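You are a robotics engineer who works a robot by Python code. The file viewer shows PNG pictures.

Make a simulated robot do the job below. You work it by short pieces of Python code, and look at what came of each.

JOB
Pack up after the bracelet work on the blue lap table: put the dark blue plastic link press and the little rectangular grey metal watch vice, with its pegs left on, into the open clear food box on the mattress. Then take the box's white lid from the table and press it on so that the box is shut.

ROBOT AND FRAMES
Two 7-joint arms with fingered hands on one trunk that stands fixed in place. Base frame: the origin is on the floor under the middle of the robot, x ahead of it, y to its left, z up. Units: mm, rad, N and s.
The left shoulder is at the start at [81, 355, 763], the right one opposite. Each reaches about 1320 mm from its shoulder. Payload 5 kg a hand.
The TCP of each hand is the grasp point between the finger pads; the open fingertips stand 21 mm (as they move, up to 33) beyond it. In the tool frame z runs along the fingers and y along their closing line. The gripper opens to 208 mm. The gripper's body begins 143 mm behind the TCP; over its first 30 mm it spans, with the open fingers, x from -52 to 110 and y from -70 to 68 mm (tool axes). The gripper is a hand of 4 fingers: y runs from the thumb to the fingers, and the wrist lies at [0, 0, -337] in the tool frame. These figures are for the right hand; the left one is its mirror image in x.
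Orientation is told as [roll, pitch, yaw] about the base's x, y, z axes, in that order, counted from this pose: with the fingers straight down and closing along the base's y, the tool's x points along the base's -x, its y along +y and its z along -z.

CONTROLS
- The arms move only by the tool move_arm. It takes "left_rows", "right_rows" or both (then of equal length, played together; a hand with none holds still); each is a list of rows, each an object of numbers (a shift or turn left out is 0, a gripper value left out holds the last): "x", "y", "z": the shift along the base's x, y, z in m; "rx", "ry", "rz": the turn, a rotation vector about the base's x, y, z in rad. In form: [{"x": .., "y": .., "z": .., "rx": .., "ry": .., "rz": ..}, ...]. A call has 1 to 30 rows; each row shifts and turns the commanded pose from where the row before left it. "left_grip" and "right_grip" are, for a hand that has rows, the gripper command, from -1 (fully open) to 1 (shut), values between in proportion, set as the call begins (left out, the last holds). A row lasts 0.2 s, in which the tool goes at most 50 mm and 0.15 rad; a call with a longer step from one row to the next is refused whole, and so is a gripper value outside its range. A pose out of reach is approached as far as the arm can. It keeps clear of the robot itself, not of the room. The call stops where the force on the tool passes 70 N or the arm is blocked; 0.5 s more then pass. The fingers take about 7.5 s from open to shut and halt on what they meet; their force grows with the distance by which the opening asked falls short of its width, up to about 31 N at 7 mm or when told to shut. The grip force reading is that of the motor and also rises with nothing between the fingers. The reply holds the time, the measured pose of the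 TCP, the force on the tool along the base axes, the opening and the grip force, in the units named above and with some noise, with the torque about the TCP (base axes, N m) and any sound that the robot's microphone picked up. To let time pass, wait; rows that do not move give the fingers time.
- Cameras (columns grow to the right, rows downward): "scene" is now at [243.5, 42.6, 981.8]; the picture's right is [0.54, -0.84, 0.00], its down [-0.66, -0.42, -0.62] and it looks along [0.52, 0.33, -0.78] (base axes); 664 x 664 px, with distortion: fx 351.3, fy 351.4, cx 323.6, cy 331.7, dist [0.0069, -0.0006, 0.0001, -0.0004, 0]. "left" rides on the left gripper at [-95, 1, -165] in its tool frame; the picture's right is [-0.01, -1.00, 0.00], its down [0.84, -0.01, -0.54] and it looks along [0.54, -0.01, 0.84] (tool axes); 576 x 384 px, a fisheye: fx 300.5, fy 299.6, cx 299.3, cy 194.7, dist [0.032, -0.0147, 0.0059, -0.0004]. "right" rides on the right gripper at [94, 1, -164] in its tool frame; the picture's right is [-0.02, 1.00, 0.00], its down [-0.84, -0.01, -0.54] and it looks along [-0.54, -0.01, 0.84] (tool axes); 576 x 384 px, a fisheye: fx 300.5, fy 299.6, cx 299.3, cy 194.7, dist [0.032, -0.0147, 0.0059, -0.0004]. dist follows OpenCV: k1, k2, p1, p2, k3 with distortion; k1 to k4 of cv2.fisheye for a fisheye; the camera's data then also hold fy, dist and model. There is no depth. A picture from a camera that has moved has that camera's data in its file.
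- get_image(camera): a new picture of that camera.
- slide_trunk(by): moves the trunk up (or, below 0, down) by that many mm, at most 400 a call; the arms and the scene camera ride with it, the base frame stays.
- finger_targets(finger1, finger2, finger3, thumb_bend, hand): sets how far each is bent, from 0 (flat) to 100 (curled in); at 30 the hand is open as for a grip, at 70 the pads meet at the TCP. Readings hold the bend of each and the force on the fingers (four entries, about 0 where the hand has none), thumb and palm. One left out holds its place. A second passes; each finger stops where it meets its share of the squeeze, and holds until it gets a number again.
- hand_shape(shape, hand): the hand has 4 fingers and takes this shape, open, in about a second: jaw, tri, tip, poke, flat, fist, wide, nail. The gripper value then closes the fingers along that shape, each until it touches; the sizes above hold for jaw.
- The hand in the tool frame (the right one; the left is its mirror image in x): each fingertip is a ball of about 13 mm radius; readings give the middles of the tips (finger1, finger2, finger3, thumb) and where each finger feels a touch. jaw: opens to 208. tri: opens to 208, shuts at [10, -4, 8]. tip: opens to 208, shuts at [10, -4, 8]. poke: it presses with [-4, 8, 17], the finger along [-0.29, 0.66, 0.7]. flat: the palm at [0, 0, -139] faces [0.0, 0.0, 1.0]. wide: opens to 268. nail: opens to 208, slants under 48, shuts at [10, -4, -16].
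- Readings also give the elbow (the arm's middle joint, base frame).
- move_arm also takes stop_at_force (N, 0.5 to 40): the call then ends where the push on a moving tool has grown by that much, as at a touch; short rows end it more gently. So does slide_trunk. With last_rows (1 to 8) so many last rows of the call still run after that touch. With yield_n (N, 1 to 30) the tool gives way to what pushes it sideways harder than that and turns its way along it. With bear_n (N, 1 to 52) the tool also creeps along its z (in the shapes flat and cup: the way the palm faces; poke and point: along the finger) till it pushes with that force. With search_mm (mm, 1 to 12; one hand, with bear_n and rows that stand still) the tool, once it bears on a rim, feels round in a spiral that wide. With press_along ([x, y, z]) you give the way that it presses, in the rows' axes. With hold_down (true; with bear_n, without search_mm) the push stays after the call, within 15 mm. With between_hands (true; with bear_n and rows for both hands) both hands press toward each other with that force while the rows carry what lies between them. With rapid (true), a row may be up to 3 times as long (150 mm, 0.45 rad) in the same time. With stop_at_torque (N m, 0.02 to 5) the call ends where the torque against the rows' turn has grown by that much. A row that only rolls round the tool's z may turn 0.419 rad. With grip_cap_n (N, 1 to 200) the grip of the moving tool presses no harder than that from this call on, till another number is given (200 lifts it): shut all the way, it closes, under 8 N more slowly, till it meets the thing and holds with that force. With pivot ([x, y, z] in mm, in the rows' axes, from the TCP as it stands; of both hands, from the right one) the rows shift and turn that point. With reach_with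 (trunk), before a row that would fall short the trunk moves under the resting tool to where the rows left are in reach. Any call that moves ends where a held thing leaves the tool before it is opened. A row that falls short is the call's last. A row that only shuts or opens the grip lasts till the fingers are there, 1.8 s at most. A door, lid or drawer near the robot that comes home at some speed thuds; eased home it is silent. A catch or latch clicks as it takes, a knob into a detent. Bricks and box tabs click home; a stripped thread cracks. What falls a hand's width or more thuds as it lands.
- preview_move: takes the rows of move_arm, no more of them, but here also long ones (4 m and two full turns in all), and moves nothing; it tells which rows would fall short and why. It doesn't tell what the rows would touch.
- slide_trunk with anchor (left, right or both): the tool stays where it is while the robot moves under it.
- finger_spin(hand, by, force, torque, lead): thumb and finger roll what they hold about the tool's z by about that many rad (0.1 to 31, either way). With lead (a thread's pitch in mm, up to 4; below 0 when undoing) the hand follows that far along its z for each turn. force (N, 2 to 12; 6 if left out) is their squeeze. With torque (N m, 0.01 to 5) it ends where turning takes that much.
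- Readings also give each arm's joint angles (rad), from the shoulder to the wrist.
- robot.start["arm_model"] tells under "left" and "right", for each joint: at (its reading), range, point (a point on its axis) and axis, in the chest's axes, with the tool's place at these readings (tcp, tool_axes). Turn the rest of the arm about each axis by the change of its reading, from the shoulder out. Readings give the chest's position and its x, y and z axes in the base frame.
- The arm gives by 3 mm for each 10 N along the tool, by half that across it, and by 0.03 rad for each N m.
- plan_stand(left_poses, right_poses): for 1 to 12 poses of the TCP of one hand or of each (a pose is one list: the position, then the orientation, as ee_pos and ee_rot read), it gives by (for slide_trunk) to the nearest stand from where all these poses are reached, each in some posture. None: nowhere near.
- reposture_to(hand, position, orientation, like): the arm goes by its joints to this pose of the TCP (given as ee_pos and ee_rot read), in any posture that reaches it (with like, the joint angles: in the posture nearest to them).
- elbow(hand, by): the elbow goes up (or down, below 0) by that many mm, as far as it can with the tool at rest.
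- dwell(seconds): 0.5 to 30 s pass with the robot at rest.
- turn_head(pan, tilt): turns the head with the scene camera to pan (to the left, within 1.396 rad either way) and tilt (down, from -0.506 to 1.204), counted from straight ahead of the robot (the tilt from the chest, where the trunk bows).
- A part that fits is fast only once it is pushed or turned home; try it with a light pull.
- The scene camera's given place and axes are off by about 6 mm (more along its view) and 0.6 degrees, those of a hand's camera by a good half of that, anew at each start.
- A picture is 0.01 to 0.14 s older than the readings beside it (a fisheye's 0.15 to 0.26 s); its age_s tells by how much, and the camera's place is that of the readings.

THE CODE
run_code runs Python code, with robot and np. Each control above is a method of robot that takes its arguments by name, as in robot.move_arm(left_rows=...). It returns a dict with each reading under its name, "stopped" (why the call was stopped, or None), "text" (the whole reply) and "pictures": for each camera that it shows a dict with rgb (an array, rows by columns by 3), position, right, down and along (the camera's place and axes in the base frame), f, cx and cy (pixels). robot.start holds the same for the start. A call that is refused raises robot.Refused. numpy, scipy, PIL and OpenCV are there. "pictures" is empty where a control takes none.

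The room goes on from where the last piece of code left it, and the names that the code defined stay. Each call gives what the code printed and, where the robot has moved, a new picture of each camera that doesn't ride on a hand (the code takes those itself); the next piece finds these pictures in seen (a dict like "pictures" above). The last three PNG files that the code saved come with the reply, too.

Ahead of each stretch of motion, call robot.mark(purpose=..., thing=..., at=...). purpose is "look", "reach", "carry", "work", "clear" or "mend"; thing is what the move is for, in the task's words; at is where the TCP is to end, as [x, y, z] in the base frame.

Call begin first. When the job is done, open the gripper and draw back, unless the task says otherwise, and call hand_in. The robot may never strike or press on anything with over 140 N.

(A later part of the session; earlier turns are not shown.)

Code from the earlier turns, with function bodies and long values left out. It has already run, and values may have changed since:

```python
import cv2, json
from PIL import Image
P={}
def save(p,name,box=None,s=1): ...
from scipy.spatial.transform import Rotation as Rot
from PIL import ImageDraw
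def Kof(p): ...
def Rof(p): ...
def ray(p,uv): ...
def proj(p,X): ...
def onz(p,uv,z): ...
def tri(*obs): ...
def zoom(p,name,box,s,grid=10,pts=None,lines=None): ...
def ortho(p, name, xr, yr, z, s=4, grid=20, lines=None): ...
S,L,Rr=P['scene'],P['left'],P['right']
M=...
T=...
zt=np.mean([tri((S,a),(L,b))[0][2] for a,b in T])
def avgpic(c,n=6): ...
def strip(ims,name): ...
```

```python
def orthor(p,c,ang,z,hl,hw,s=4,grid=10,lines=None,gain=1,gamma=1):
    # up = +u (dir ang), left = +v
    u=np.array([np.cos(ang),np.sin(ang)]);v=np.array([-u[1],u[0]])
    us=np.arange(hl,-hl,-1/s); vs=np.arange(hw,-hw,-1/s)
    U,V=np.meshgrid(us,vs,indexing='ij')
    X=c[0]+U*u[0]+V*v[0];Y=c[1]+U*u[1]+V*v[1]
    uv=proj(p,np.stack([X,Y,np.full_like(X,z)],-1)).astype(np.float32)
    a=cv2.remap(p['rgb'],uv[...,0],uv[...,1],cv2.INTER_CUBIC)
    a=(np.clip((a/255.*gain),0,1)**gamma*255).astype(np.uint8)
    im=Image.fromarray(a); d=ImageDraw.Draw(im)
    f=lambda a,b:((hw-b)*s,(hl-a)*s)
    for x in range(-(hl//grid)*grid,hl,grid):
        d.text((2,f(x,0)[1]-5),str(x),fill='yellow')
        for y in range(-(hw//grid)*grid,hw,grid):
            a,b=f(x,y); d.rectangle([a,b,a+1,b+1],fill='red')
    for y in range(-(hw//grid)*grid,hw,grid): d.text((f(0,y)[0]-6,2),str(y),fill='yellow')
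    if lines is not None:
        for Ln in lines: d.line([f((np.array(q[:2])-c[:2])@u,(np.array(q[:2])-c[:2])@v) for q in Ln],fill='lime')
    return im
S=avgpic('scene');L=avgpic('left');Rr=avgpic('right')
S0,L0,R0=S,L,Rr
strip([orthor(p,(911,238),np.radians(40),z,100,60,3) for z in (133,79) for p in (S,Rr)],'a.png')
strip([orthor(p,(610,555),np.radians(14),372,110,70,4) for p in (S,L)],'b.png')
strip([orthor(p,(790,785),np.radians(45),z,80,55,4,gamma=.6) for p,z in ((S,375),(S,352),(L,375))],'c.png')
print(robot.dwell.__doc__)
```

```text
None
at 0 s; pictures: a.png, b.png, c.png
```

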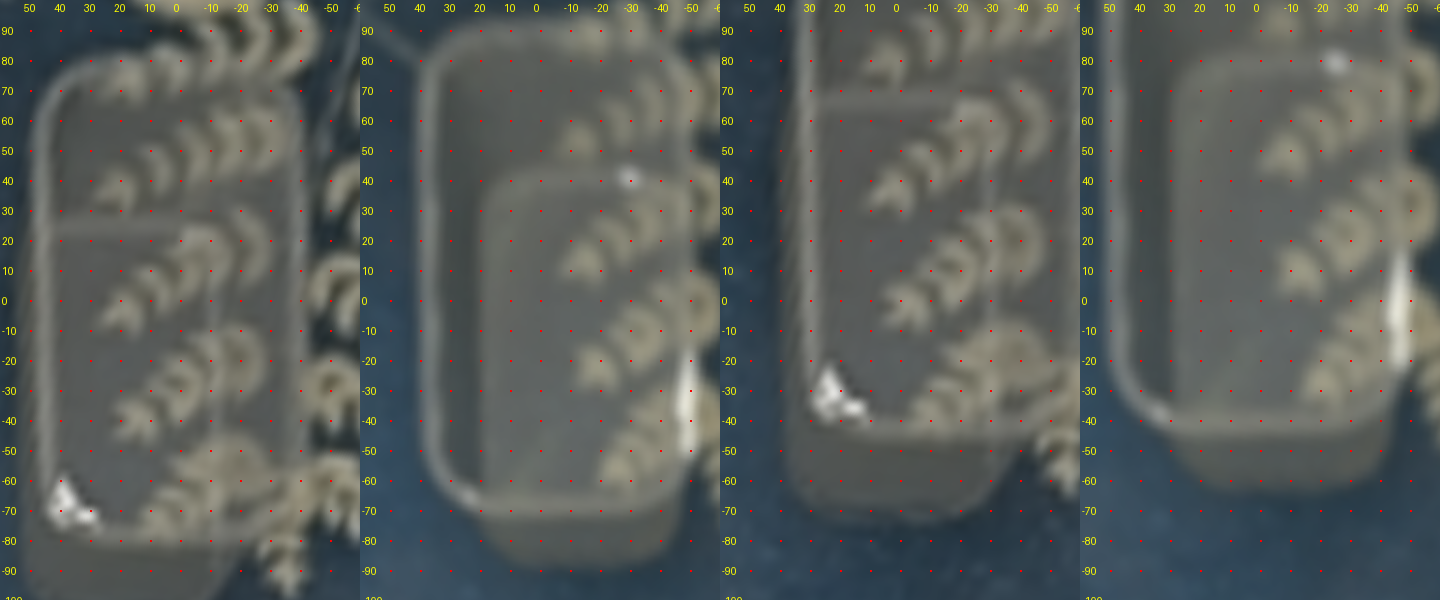

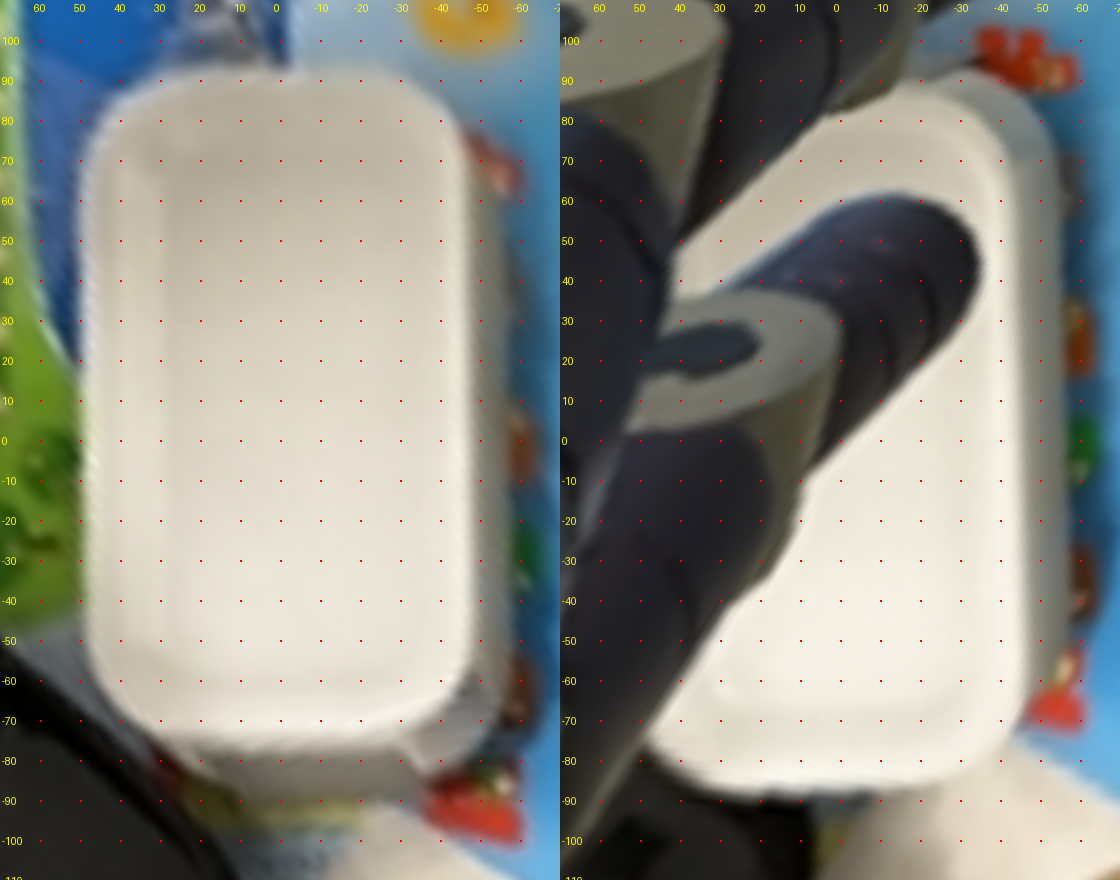

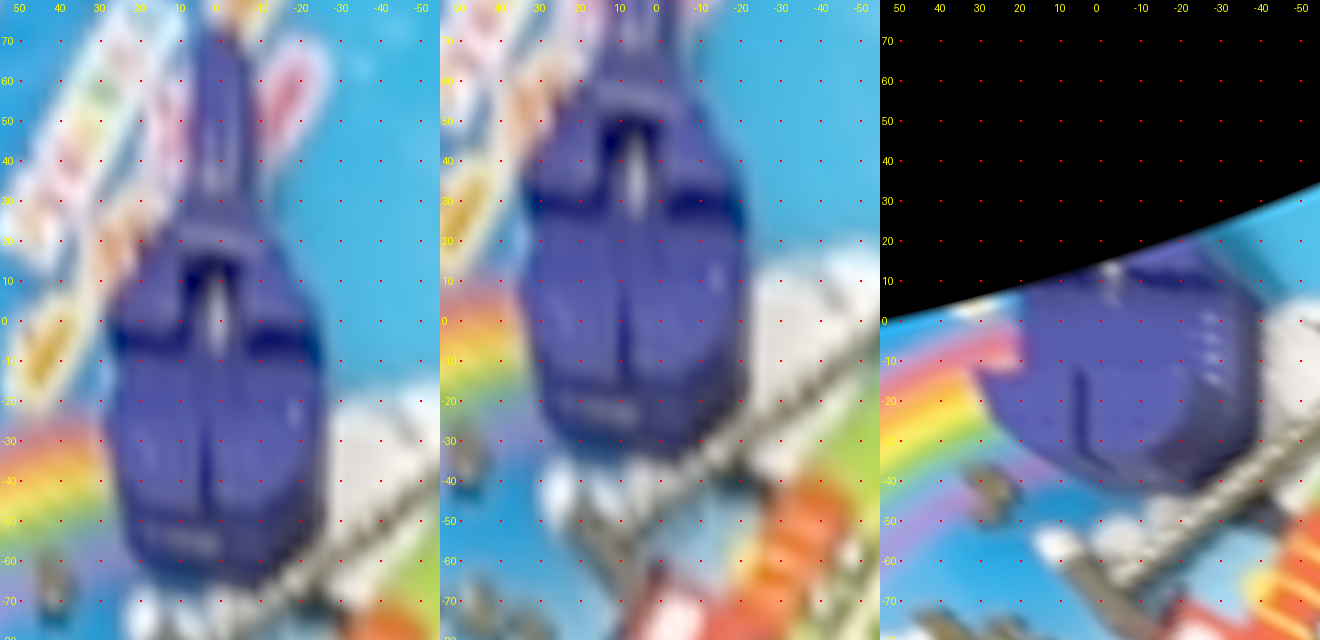

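```python
zoom(S,'a.png',(0,130,260,420),4,20)
r=robot.preview_move(left_rows=[dict(x=.05,y=.46,z=-.07,rz=.785),dict(z=-.065)])
print(r['text'])
print(robot.plan_stand(left_poses=[[820,815,375,0,0,.785],[925,640,375,0,0,.3],[925,640,375,0,0,-1.27],[610,555,375,0,0,.25],[940,260,105,0,0,.7],[880,210,105,0,0,.7]])['text'])
for uv in [(80,366),(96,346)]: print(onz(S,uv,0))
```

```text
every row is in reach
left fingertips at the last pose, as now bent (base frame): [[757.0, 919.0, 369.0], [716.0, 878.0, 369.0], [881.0, 712.0, 369.0], [922.0, 753.0, 369.0]]
by: -100.0
[ 344.77395869 1060.55855359    0.        ]
[ 424.04080241 1087.82842224    0.        ]
at 0 s; pictures: scene, a.png
```

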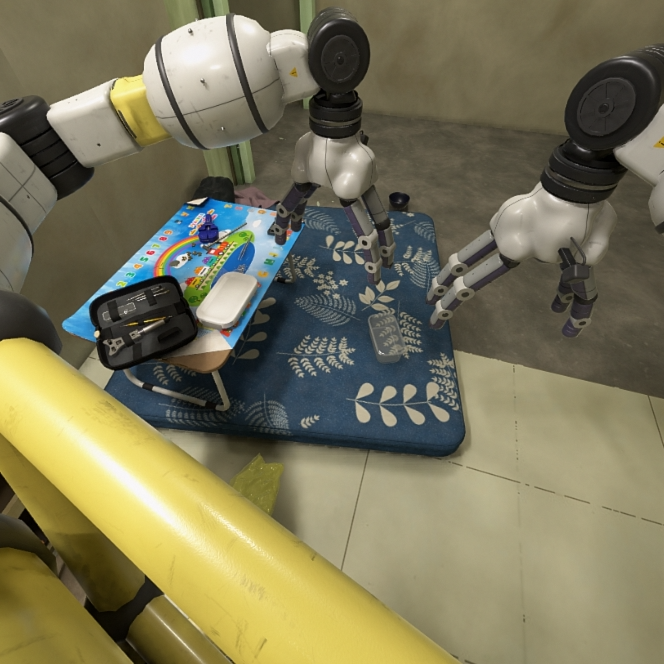

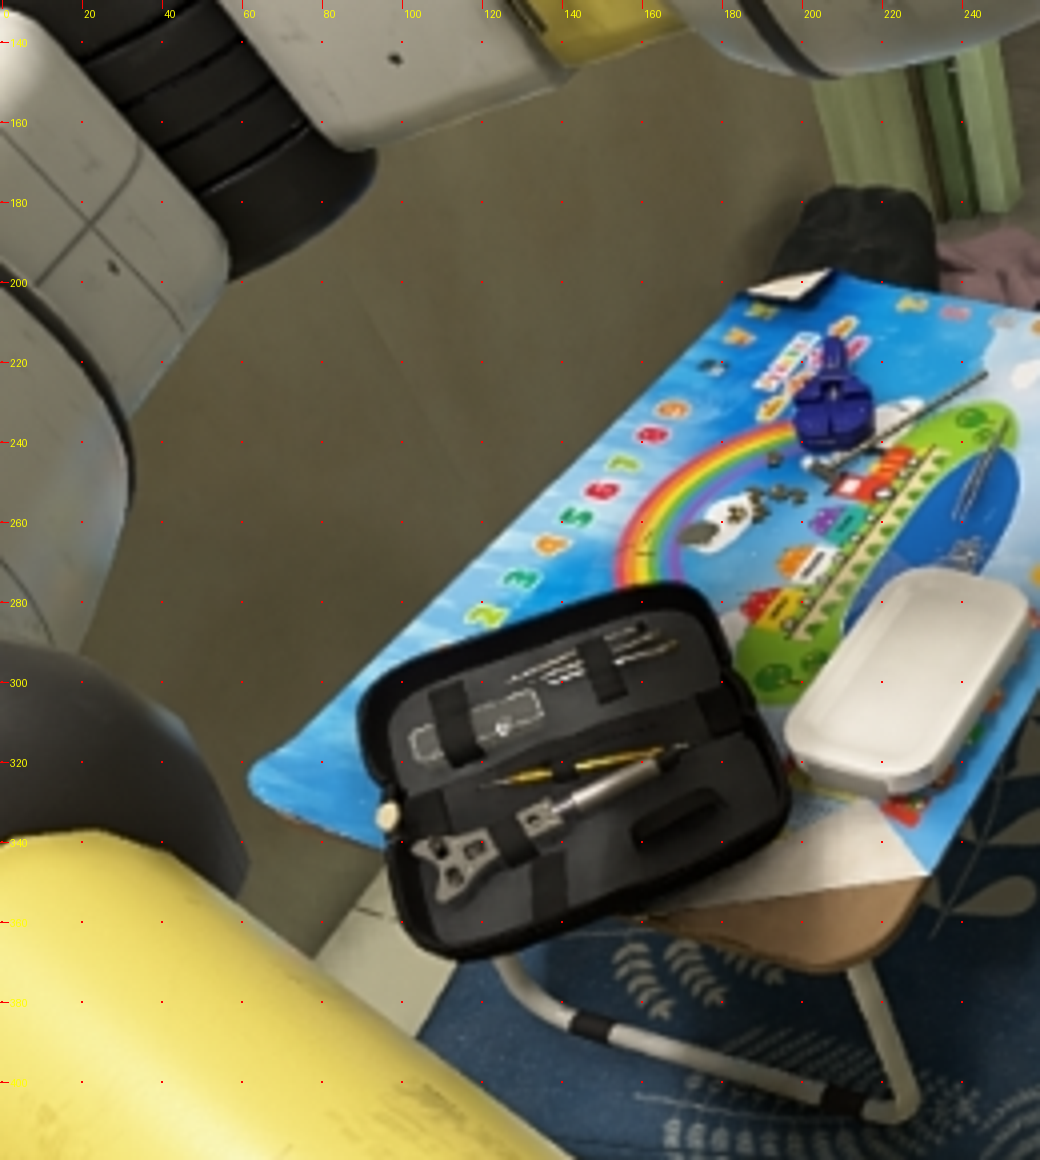

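```python
R0t=np.diag([-1.,1,-1])
last=robot.start
def Rrel(r,h='left'): return Rot.from_euler('xyz',r[h+'_ee_rot'])
def Rtool(r,h='left'): return Rrel(r,h).as_matrix()@R0t
def show(r,h='left'):
    print('stopped',r['stopped'],'t',r['t'])
    for k in ['ee_pos','ee_rot','contact_force','moment','gripper_width','gripper_force','bend','finger forces','fingertips','joint angles','elbow']: print(' ',k,np.array(r[h+'_'+k]).tolist())
    for ln in r['text'].split('\n'):
        if not ln.startswith(('left_','right_','t:','chest axes','head')) or 'touch' in ln or 'mean' in ln: print(' ',ln)
def mkrows(way,h='left',step=40,astep=.12,start=None):
    p=np.array(last[h+'_ee_pos'],float);R=Rrel(last,h)
    if start is not None: p=np.array(start[0],float);R=Rot.from_euler('xyz',start[1])
    rows=[]
    for q,e in way:
        q=np.array(q,float);Q=R if e is None else (e if isinstance(e,Rot) else Rot.from_euler('xyz',e))
        rv=(Q*R.inv()).as_rotvec();n=int(max(1,np.ceil(np.linalg.norm(q-p)/step),np.ceil(np.linalg.norm(rv)/astep)))
        d=(q-p)/n/1000;w=rv/n
        rows+=[dict(x=float(d[0]),y=float(d[1]),z=float(d[2]),rx=float(w[0]),ry=float(w[1]),rz=float(w[2]))]*n
        p,R=q,Q
    return rows
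def go(way,h='left',step=40,astep=.12,grip=None,still=0,**kw):
    global last
    a={h+'_rows':mkrows(way,h,step,astep)+[{}]*still}
    if grip is not None:a[h+'_grip']=grip
    last=robot.move_arm(**a,**kw); show(last,h); return last
PICS=[]
def snap(c,n=4):
    p=avgpic(c,n); p['cam']=c; p['state']=last; PICS.append(p); return p
for p,c in ((S0,'scene'),(L0,'left'),(R0,'right')): p['cam']=c;p['state']=last;PICS.append(p)
for ps in [[820,815,375,0,0,.785],[925,640,375,0,0,.3],[925,640,375,0,0,-1.27],[925,640,375,0,0,1.87],[610,555,375,0,0,.25],[940,260,105,0,0,.7],[880,210,105,0,0,.7],[940,260,105,0,0,-.87],[940,260,105,0,0,2.27]]:
    print(ps,robot.plan_stand(left_poses=[ps])['text'])
robot.mark(purpose='reach',thing='dark blue plastic link press',at=[820,815,375])
last=robot.hand_shape(shape='tip',hand='left'); show(last)
go([((805,540,505),(0,0,.35))])
L1=snap('left');S1=snap('scene')
save(L1,'a.png',None,2)
```

```text
[820, 815, 375, 0, 0, 0.785] by: -100.0
[925, 640, 375, 0, 0, 0.3] by: -100.0
[925, 640, 375, 0, 0, -1.27] by: -100.0
[925, 640, 375, 0, 0, 1.87] by: -100.0
[610, 555, 375, 0, 0, 0.25] by: 0.0
[940, 260, 105, 0, 0, 0.7] by: -100.0
[880, 210, 105, 0, 0, 0.7] by: -100.0
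[940, 260, 105, 0, 0, -0.87] by: -100.0
[940, 260, 105, 0, 0, 2.27] by: -100.0
stopped None t 0.9
  ee_pos [769.1, 355.7, 511.9]
  ee_rot [-0.001, 0.0, 0.001]
  contact_force [-0.5, -1.2, -0.1]
  moment [0.0, 0.01, -0.01]
  gripper_width 207.8
  gripper_force 0.1
  bend [30.0, 30.0, 30.0, 30.0]
  finger forces [0.1, 0.0, 0.0, 0.1, 0.0, 0.1]
  fingertips [[-29.0, 117.3, 7.6], [28.5, 116.5, 8.3], [28.6, -117.4, 8.2], [-28.8, -116.4, 8.3]]
  joint angles [1.737, 0.801, -1.292, 1.728, -1.59, 1.799, -0.654]
  elbow [459.4, 697.3, 741.7]
  trunk travel left (down, up): [-146.0, 475.0]
  chest position: [61.4, -0.3, 767.9]
stopped None t 2.4
  ee_pos [805.7, 541.2, 504.9]
  ee_rot [-0.005, 0.008, 0.349]
  contact_force [-0.4, -0.2, 1.1]
  moment [0.05, 0.03, 0.01]
  gripper_width 207.9
  gripper_force 0.0
  bend [30.0, 30.0, 30.0, 30.0]
  finger forces [0.0, 0.0, 0.0, 0.0, 0.0, 0.1]
  fingertips [[-29.0, 117.3, 7.6], [28.5, 116.5, 8.3], [28.6, -117.4, 8.2], [-28.8, -116.4, 8.3]]
  joint angles [1.728, 0.972, -1.283, 1.548, -1.618, 1.784, -0.658]
  elbow [397.3, 757.8, 742.1]
  left joints allow a turn about the tool's z of: [2.269, -3.665]
  trunk travel left (down, up): [-146.0, 475.0]
  chest position: [61.5, -0.6, 766.8]
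at 2 s; pictures: scene, a.png
```

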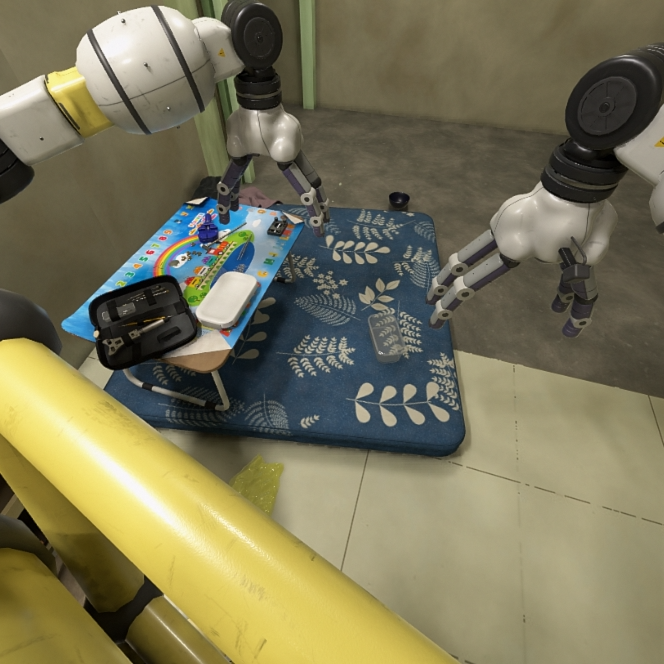

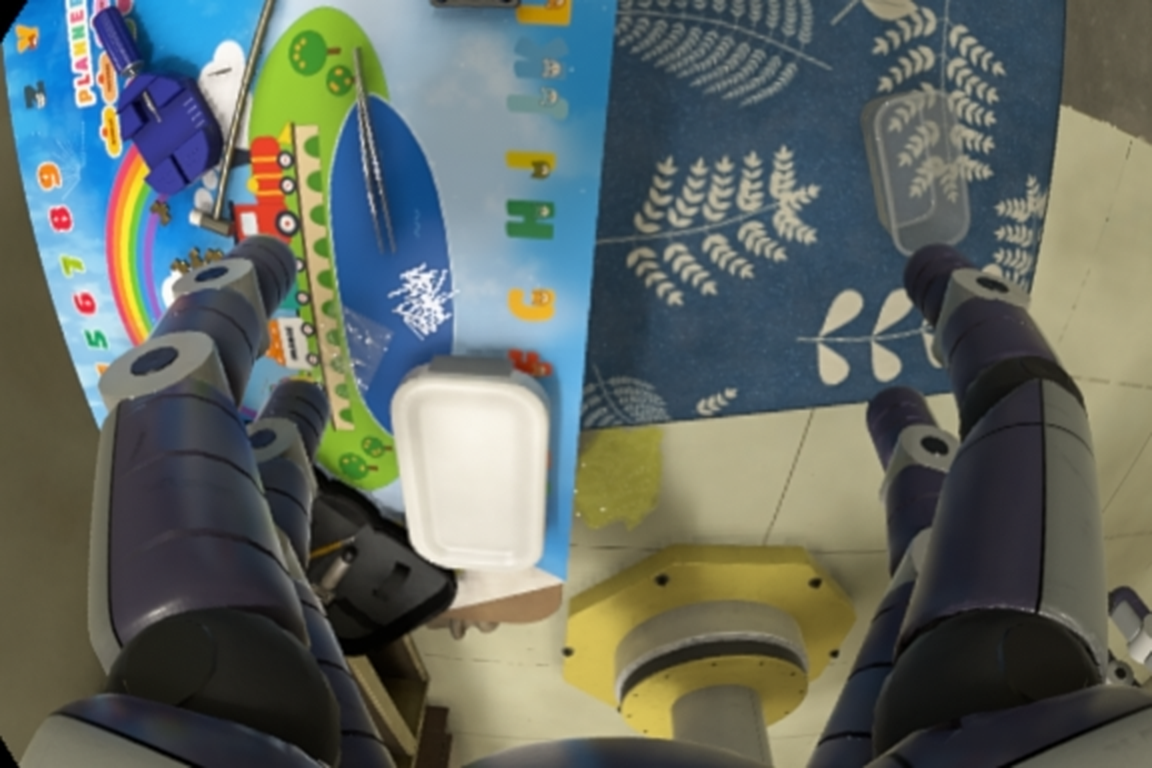

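```python
gw=lambda w:float(1-2*w/208)
go([((850,705,470),(0,0,.66))],step=25,grip=gw(60))
L2=snap('left');S2=snap('scene')
save(L2,'a.png',None,2)
zoom(S1,'b.png',(250,200,310,250),16)
```

```text
stopped None t 4.3
  ee_pos [849.8, 703.6, 469.8]
  ee_rot [0.002, -0.001, 0.659]
  contact_force [0.2, -0.8, 0.3]
  moment [0.15, -0.04, 0.02]
  gripper_width 95.8
  gripper_force 0.0
  bend [54.0, 54.0, 54.0, 49.0]
  finger forces [0.1, 0.0, 0.0, 0.1, 0.1, 0.0]
  fingertips [[-30.0, 54.4, 8.4], [29.4, 53.5, 8.2], [29.1, -53.4, 8.8], [-28.8, -66.7, 9.4]]
  joint angles [1.698, 0.997, -1.278, 1.227, -1.702, 1.731, -0.7]
  elbow [386.4, 762.2, 736.6]
  left joints allow a turn about the tool's z of: [2.269, -3.665]
  trunk travel left (down, up): [-146.0, 475.0]
  chest position: [61.2, -0.7, 766.9]
at 5 s; pictures: scene, a.png, b.png
```

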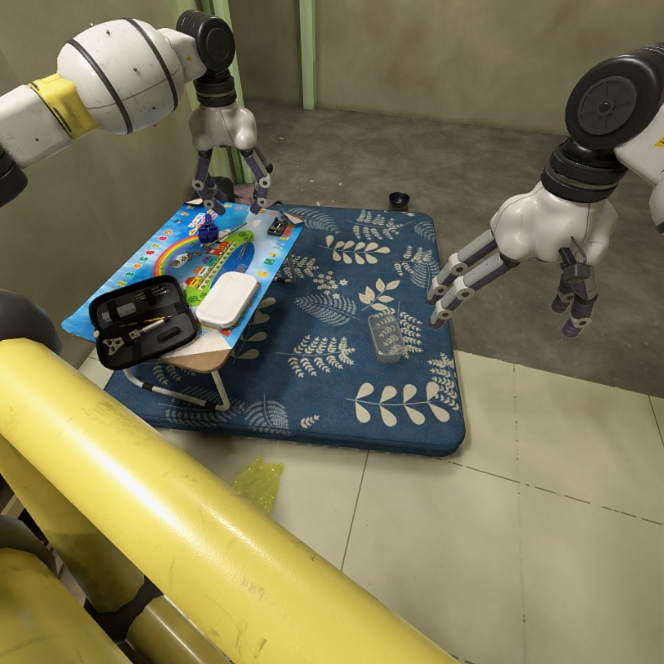

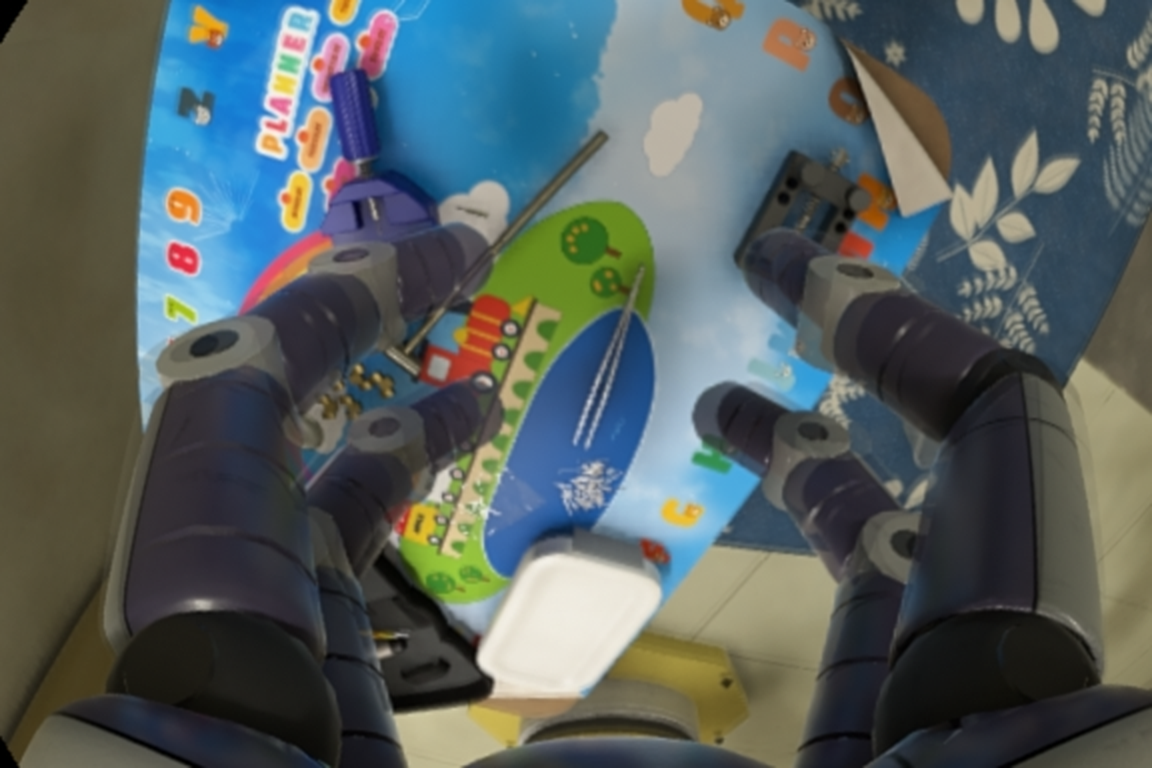

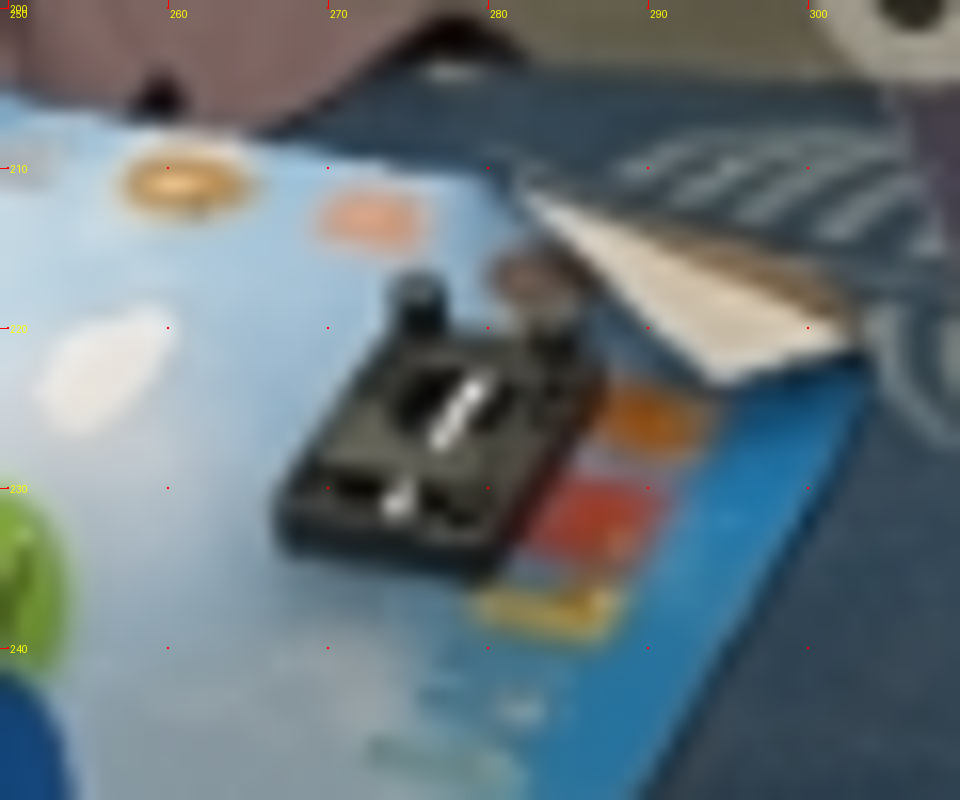

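```python
PICS.pop();PICS.pop()
r=robot.get_image(camera='left'); print(r.keys()); print(r['text'])
```

```text
dict_keys(['stopped', 'text', 'taken', 'pictures'])
taken
at 5 s; pictures: none, as the robot has not moved
```

```python
r=robot.preview_move(left_rows=[{}]);print(r['text'])
L2=snap('left');S2=snap('scene')
save(L2,'a.png',None,2)
zoom(S2,'b.png',(170,90,310,250),7)
```

```text
every row is in reach
left fingertips at the last pose, as now bent (base frame): [[845.0, 756.0, 462.0], [799.0, 721.0, 461.0], [853.0, 651.0, 461.0], [902.0, 684.0, 461.0]]
at 5 s; pictures: scene, a.png, b.png
```

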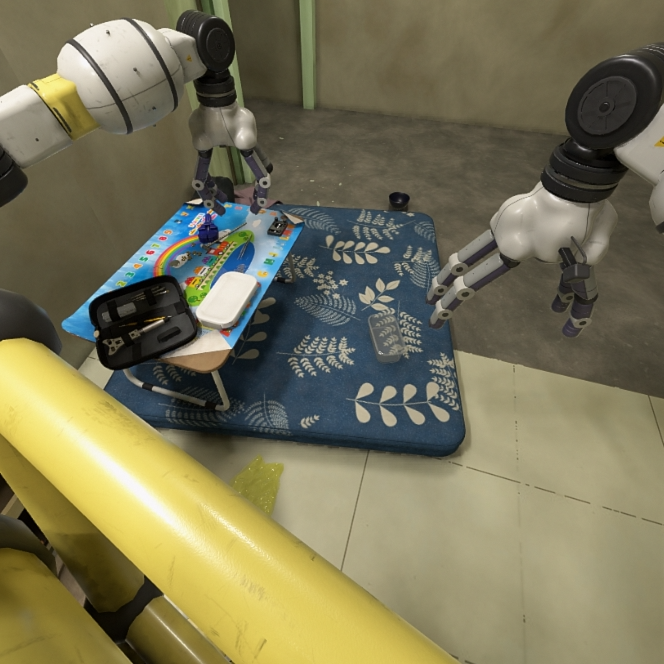

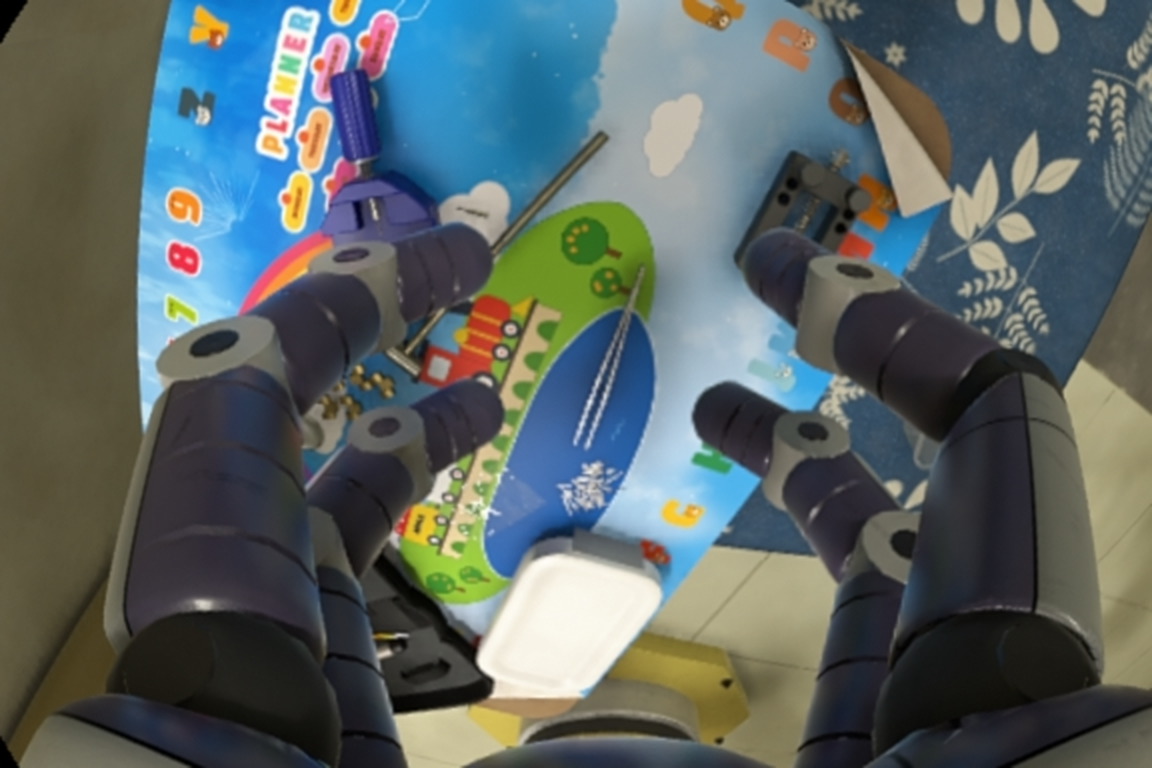

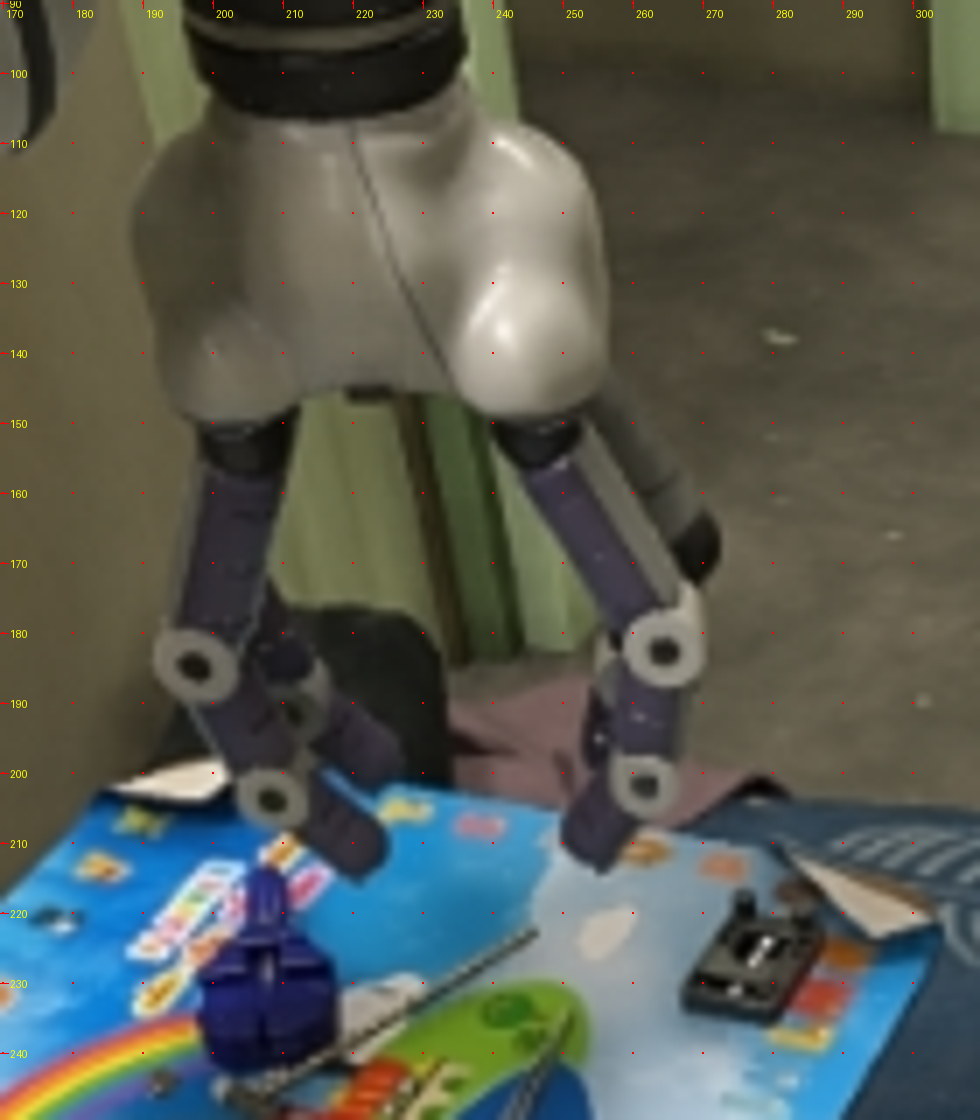

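```python
from scipy.optimize import least_squares
from scipy.sparse import lil_matrix
def patch(p,c,z,h,s):
    g=np.arange(-h,h+1e-6,1/s);X,Y=np.meshgrid(c[0]+g,c[1]+g,indexing='ij')
    Pw=np.stack([X,Y,np.full_like(X,z)],-1)
    if ((Pw[0,0]-p['position'])@p['along'])<20: return None
    uv=proj(p,Pw).astype(np.float32);H,W=p['rgb'].shape[:2]
    if uv.min()<1 or uv[...,0].max()>W-2 or uv[...,1].max()>H-2: return None
    a=cv2.remap(p['rgb'],uv[...,0],uv[...,1],cv2.INTER_CUBIC).astype(np.float32)
    return a
def res_mm(p,X):
    d=np.array(X)-p['position'];n=np.linalg.norm(d);return n/p['f']/np.sqrt(abs(d[2])/n)
def match(pa,pb,c,z,h,m,s):
    A=patch(pa,c,z,h,s);B=patch(pb,c,z,h+m,s)
    if A is None or B is None: return None
    ra,rb=res_mm(pa,(*c,z)),res_mm(pb,(*c,z))
    sg=0.7*np.sqrt(abs(ra*ra-rb*rb))*s+.01
    if ra<rb:A=cv2.GaussianBlur(A,(0,0),sg)
    else:B=cv2.GaussianBlur(B,(0,0),sg)
    gx=np.gradient(A,axis=0);gy=np.gradient(A,axis=1)
    ev=np.linalg.eigvalsh([[np.mean(gx*gx),np.mean(gx*gy)],[np.mean(gx*gy),np.mean(gy*gy)]])*s*s
    if ev[0]<6 or ev[0]<.25*ev[1]: return None
    C=cv2.matchTemplate(B,A,cv2.TM_CCOEFF_NORMED);i,j=np.unravel_index(C.argmax(),C.shape)
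    if C[i,j]<.9 or i in(0,C.shape[0]-1) or j in (0,C.shape[1]-1): return None
    q=lambda a,b,c_:(a-c_)/(2*(a-2*b+c_))
    di=(i+q(*C[i-1:i+2,j]))/s-m;dj=(j+q(*C[i,j-1:j+2]))/s-m
    return proj(pa,np.array([*c,z])),proj(pb,np.array([c[0]+di,c[1]+dj,z]))
CAL={'scene':np.zeros(6),'left':np.zeros(6),'right':np.zeros(6)};ZP=[352.,78.]
def corr(p,d=None,e=None):
    d=CAL[p['cam']] if d is None else d
    if e is None: e=p.get('e',np.zeros(6))
    d=d+e
    R=Rof(p);q=dict(p);q['position']=p['position']+d[:3]@R
    R2=Rot.from_rotvec(d[3:]).as_matrix()@R
    q['right'],q['down'],q['along']=R2;return q
MT={}
def matchall(pairs=None):
    for i in range(len(PICS)):
        for j in range(i):
            if (i,j) in MT: continue
            if pairs is not None and not pairs(i,j): continue
            a,b=corr(PICS[i]),corr(PICS[j]);o=[]
            if not(np.linalg.norm(a['position']-b['position'])<10):
                for x in range(500,1000,20):
                    for y in range(460,960,20):
                        m=match(a,b,(x,y),ZP[0],16,14,1)
                        if m:o.append((0,*m[0],*m[1]))
                for x in range(600,1400,35):
                    for y in range(-50,700,35):
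                        m=match(a,b,(x,y),ZP[1],30,22,.5)
                        if m:o.append((1,*m[0],*m[1]))
            MT[(i,j)]=np.array(o)
EXTRA=[] # (pic index, uv, known base point, sigma px)
ZPRI=[None,None]
def ba():
    cams=list(CAL);n=len(PICS)
    sig={'scene':np.array([3,3,6,.006,.006,.006]),'left':np.array([2,2,3.5,.004,.004,.004]),'right':np.array([2,2,3.5,.004,.004,.004])}
    se=np.array([.6,.6,.6,.0015,.0015,.0015])
    def f(x,rep=False):
        cs=[corr(p,x[6*cams.index(p['cam']):][:6]*sig[p['cam']],x[20+6*k:][:6]*se) for k,p in enumerate(PICS)]
        out=[x[:18],x[20:]]
        for k in (0,1):
            if ZPRI[k] is not None: out.append([(x[18+k]-ZPRI[k])/.7])
        for (i,j),m in MT.items():
            if len(m)<2:continue
            z=x[18+m[:,0].astype(int)]
            d=ray(cs[i],m[:,1:3]);t=(z-cs[i]['position'][2])/d[:,2];A=cs[i]['position']+d*t[:,None]
            d2=ray(cs[j],m[:,3:5]);t2=(z-cs[j]['position'][2])/d2[:,2];B=cs[j]['position']+d2*t2[:,None]
            s=np.hypot(t,t2)/300*.3
            e=(A-B)[:,:2]/s[:,None]
            if rep:print((i,j),len(m),round(float(np.median(np.linalg.norm(A-B,axis=1))),2),end='; ')
            nn=np.linalg.norm(e,axis=1)+1e-9;e=e*(np.sqrt(np.log1p(nn**2))/nn)[:,None]
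            out.append(e.ravel()*min(1,np.sqrt(25/len(m))))
        for k,uv,X,s in EXTRA: out.append((proj(cs[k],np.array(X))-uv)/s)
        return np.concatenate(out)
    x0=np.r_[np.concatenate([CAL[c]/sig[c] for c in cams]),ZP,np.concatenate([p.get('e',np.zeros(6))/se for p in PICS])]
    r=least_squares(f,x0,max_nfev=40);x=r.x;f(x,len(PICS)<9)
    for k,c in enumerate(cams):CAL[c]=x[6*k:6*k+6]*sig[c];print('\n',c,CAL[c].round(4),end='')
    ZP[:]=x[18:20];sd=np.sqrt(np.diag(np.linalg.inv(r.jac.T@r.jac)));print('\nplanes',ZP,sd[18:20])
    for k,p in enumerate(PICS):p['e']=x[20+6*k:][:6]*se;print(k,p['cam'],p['e'].round(4))
print([p['cam'] for p in PICS])
import time;t=time.time();matchall();print(time.time()-t);ba();print(time.time()-t)
```

```text
['scene', 'left', 'right', 'left', 'scene', 'left', 'scene']
15.333467245101929
(1, 0) 113 0.37; (2, 0) 49 0.29; (2, 1) 43 0.32; (3, 0) 95 0.4; (3, 1) 84 0.35; (3, 2) 49 0.28; (4, 1) 125 0.34; (4, 2) 99 0.31; (4, 3) 114 0.36; (5, 0) 44 0.57; (5, 1) 16 0.28; (5, 2) 33 0.44; (5, 3) 56 0.26; (5, 4) 52 0.56; (6, 1) 119 0.32; (6, 2) 104 0.32; (6, 3) 105 0.36; (6, 5) 68 0.46; 
 scene [ 1.8893e+00  7.5730e-01 -5.5516e+00 -6.3000e-03  1.0000e-03  3.8000e-03]
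 left [ 7.6700e-02 -1.7765e+00  8.2100e-02  2.4000e-03 -1.3000e-03 -1.2000e-03]
 right [ 2.4486e+00 -2.2722e+00 -5.7429e+00 -2.2000e-03 -4.8000e-03 -3.0000e-04]
planes [np.float64(354.6560479470193), np.float64(82.02358896631748)] [1.96705115 2.33830672]
0 scene [ 0.0511  0.0438  0.0029 -0.0001  0.0001  0.0001]
1 left [-1.3873e+00 -4.7000e-02 -1.0873e+00 -4.0000e-04  7.0000e-04  3.0000e-04]
2 right [ 0.2204 -0.2045 -0.1688 -0.0003 -0.0007 -0.    ]
3 left [ 2.0809e+00  9.2650e-01  8.4220e-01  2.8000e-03  9.0000e-04 -2.3000e-03]
4 scene [ 0.022  -0.0432 -0.0441 -0.0001 -0.      0.0001]
5 left [-0.6867 -1.0394  0.2475 -0.0021 -0.0018  0.0018]
6 scene [ 0.0025  0.0296 -0.0144 -0.0002  0.     -0.    ]
17.188737154006958
at 5 s; pictures: none, as the robot has not moved
```

```python
def bright(p,g=.55):
    q=dict(p);q['rgb']=((p['rgb']/255.)**g*255).astype(np.uint8);return q
zoom(bright(L2),'a.png',(355,60,455,150),11)
zoom(bright(L1,.7),'b.png',(30,0,140,120),9)
zoom(bright(L2,.7),'c.png',(140,20,250,140),9)
```

```text
at 5 s; pictures: a.png, b.png, c.png
```

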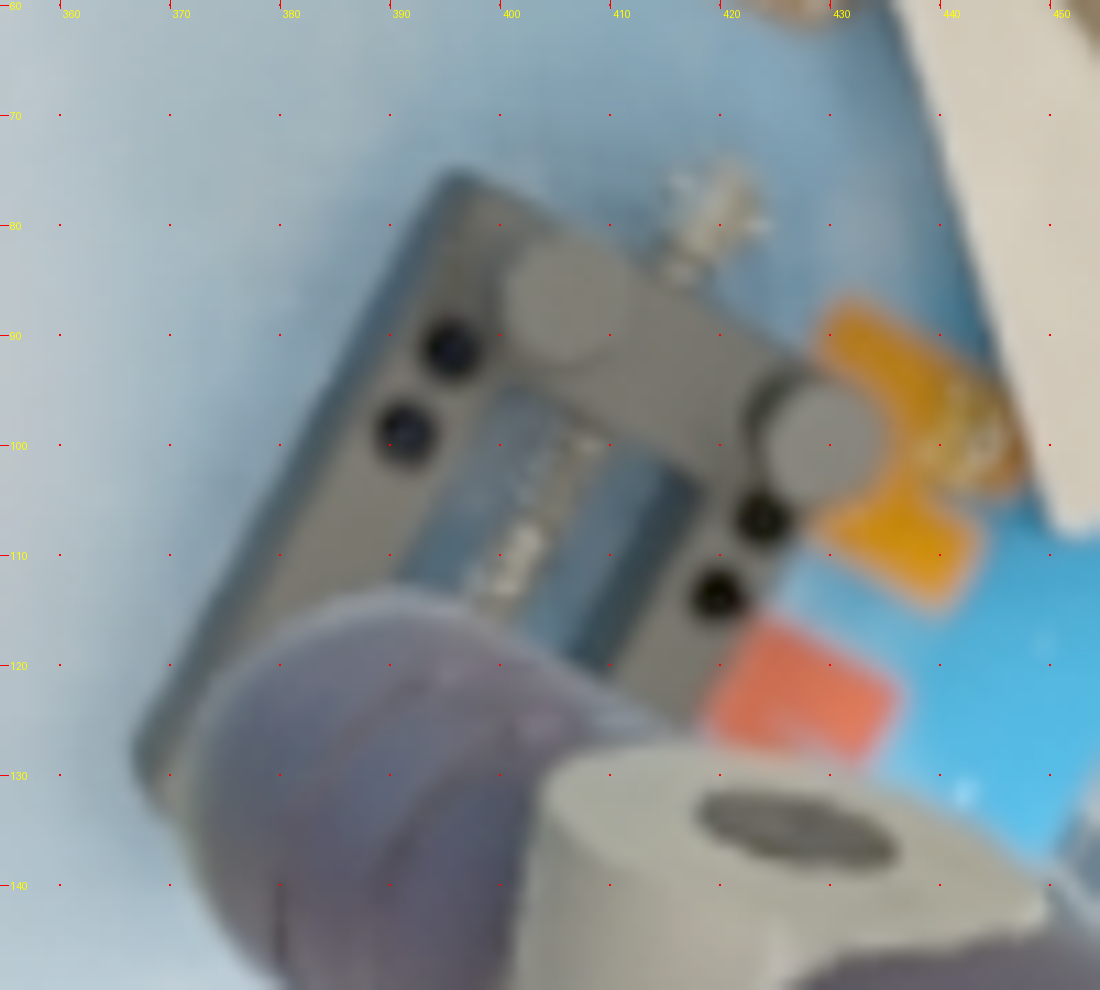

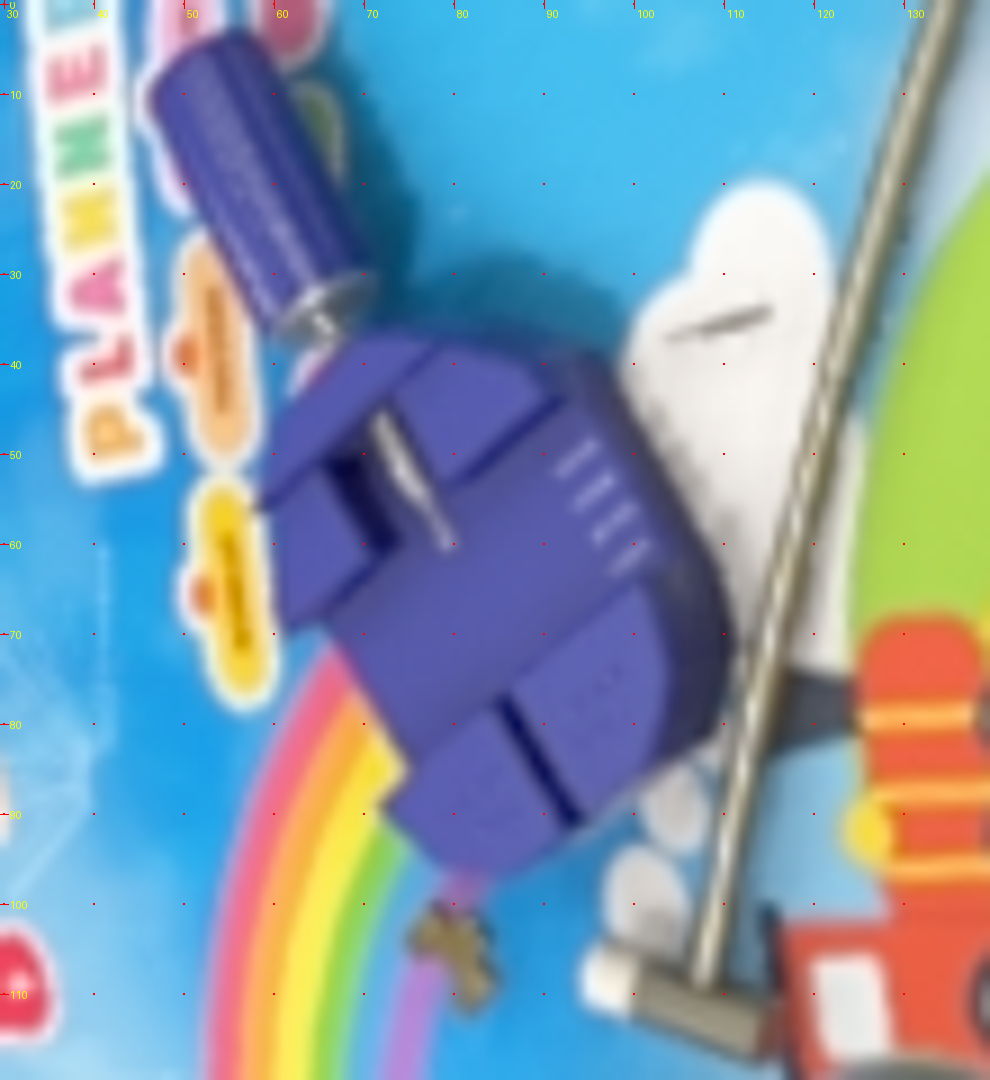

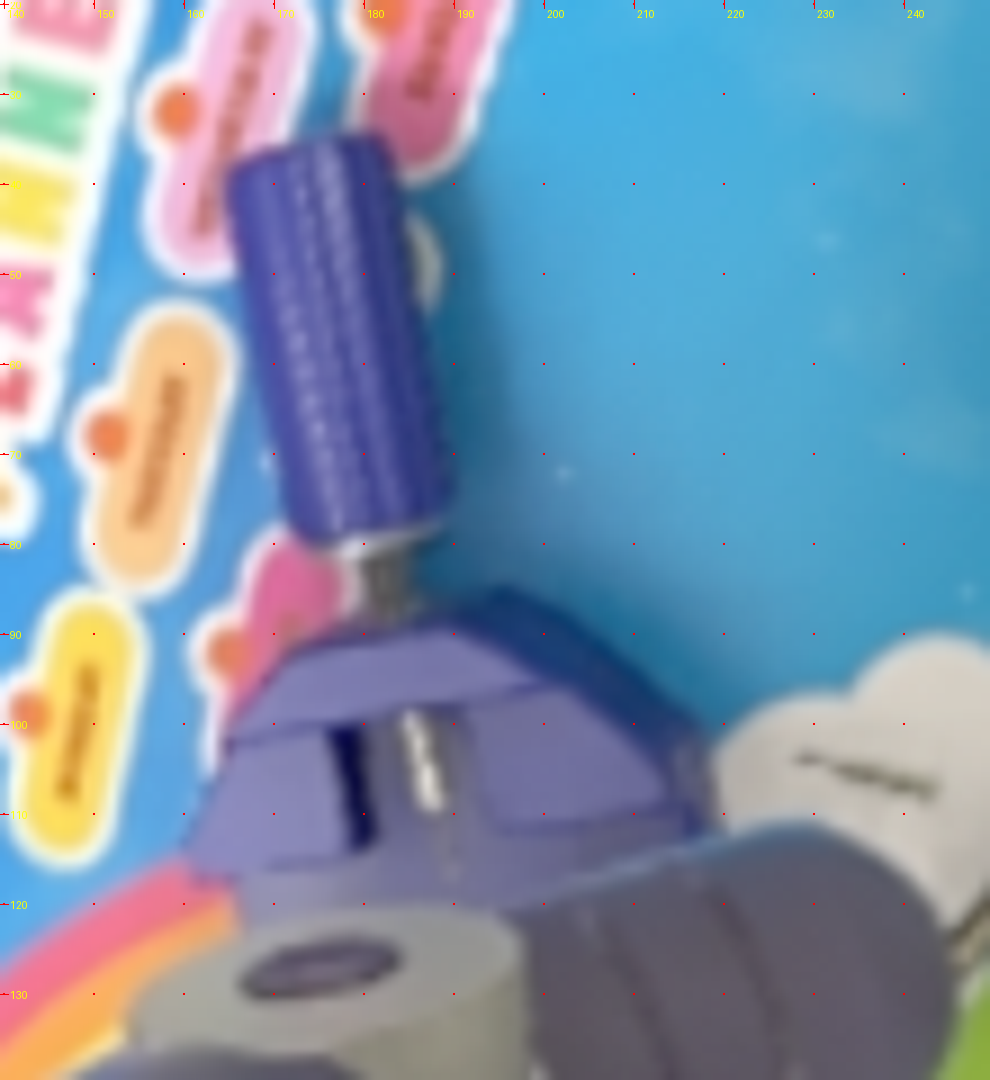

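```python
cL0,cL1,cL2,cS,cR=corr(L0),corr(L1),corr(L2),corr(S1),corr(R0)
print('handle end',tri((cL1,(52,6.5)),(cL2,(173.7,37))))
print('handle base',tri((cL1,(65.5,33.7)),(cL2,(181.2,76.5))))
print('pin tip',tri((cL1,(79.3,60.5)),(cL2,(189.8,117.3))))
print('bridge top L',tri((cL1,(57.5,55.5)),(cL2,(164.5,102))))
print('bridge top R',tri((cL1,(78,37.5)),(cL2,(200,95.5))))
print('block top R',tri((cL1,(90.7,43.3)),(cL2,(214.5,109))))
print('block top L',tri((cL1,(60.5,69.5)),(cL2,(159.5,117))))
print('peg1',tri((cS,(275.5,218)),(cL2,(406,87))))
print('peg2',tri((cS,(283.7,219)),(cL2,(429.7,99.7))))
print('vice near-left top corner',tri((cS,(266.7,231)),(cL0,(53,35.3)),(cL2,(369,132))))
print('vice far-left top corner',tri((cS,(274.5,219.7)),(cL2,(397.5,77.5))))
strip([orthor(p,(790,785),np.radians(45),z,80,45,4,gamma=.6) for p,z in ((cL1,375),(cL2,375),(cL1,355),(cL0,355))],'a.png')
strip([orthor(p,(920,632),np.radians(14),z,60,40,4,gamma=.6) for p,z in ((cL2,368),(cL0,368),(cS,368),(cL2,355),(cL0,355))],'b.png')
strip([orthor(p,(913,237),np.radians(40),z,100,55,3) for p,z in ((cS,137),(cR,137),(cL0,137),(cL1,137),(cR,83))],'c.png')
```

```text
handle end (array([851.7, 850.9, 367.9]), [0.1, 0.1])
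handle base (array([822.3, 826.1, 363.9]), [0.6, 0.6])
pin tip (array([794.8, 797.3, 367.8]), [0.1, 0.1])
bridge top L (array([798. , 824.6, 377.2]), [0.1, 0.1])
bridge top R (array([821.9, 799.3, 373.3]), [0.4, 0.4])
block top R (array([818. , 781.3, 371.4]), [0.1, 0.1])
block top L (array([779.7, 822.9, 372. ]), [0.6, 0.6])
peg1 (array([943.6, 660.9, 374.5]), [0.3, 0.3])
peg2 (array([951.3, 635.9, 375.9]), [0.3, 0.3])
vice near-left top corner (array([888.4, 652.7, 365.1]), [0.7, 0.8, 0.3])
vice far-left top corner (array([945.8, 668.7, 364.2]), [0.5, 0.5])
at 5 s; pictures: a.png, b.png, c.png
```

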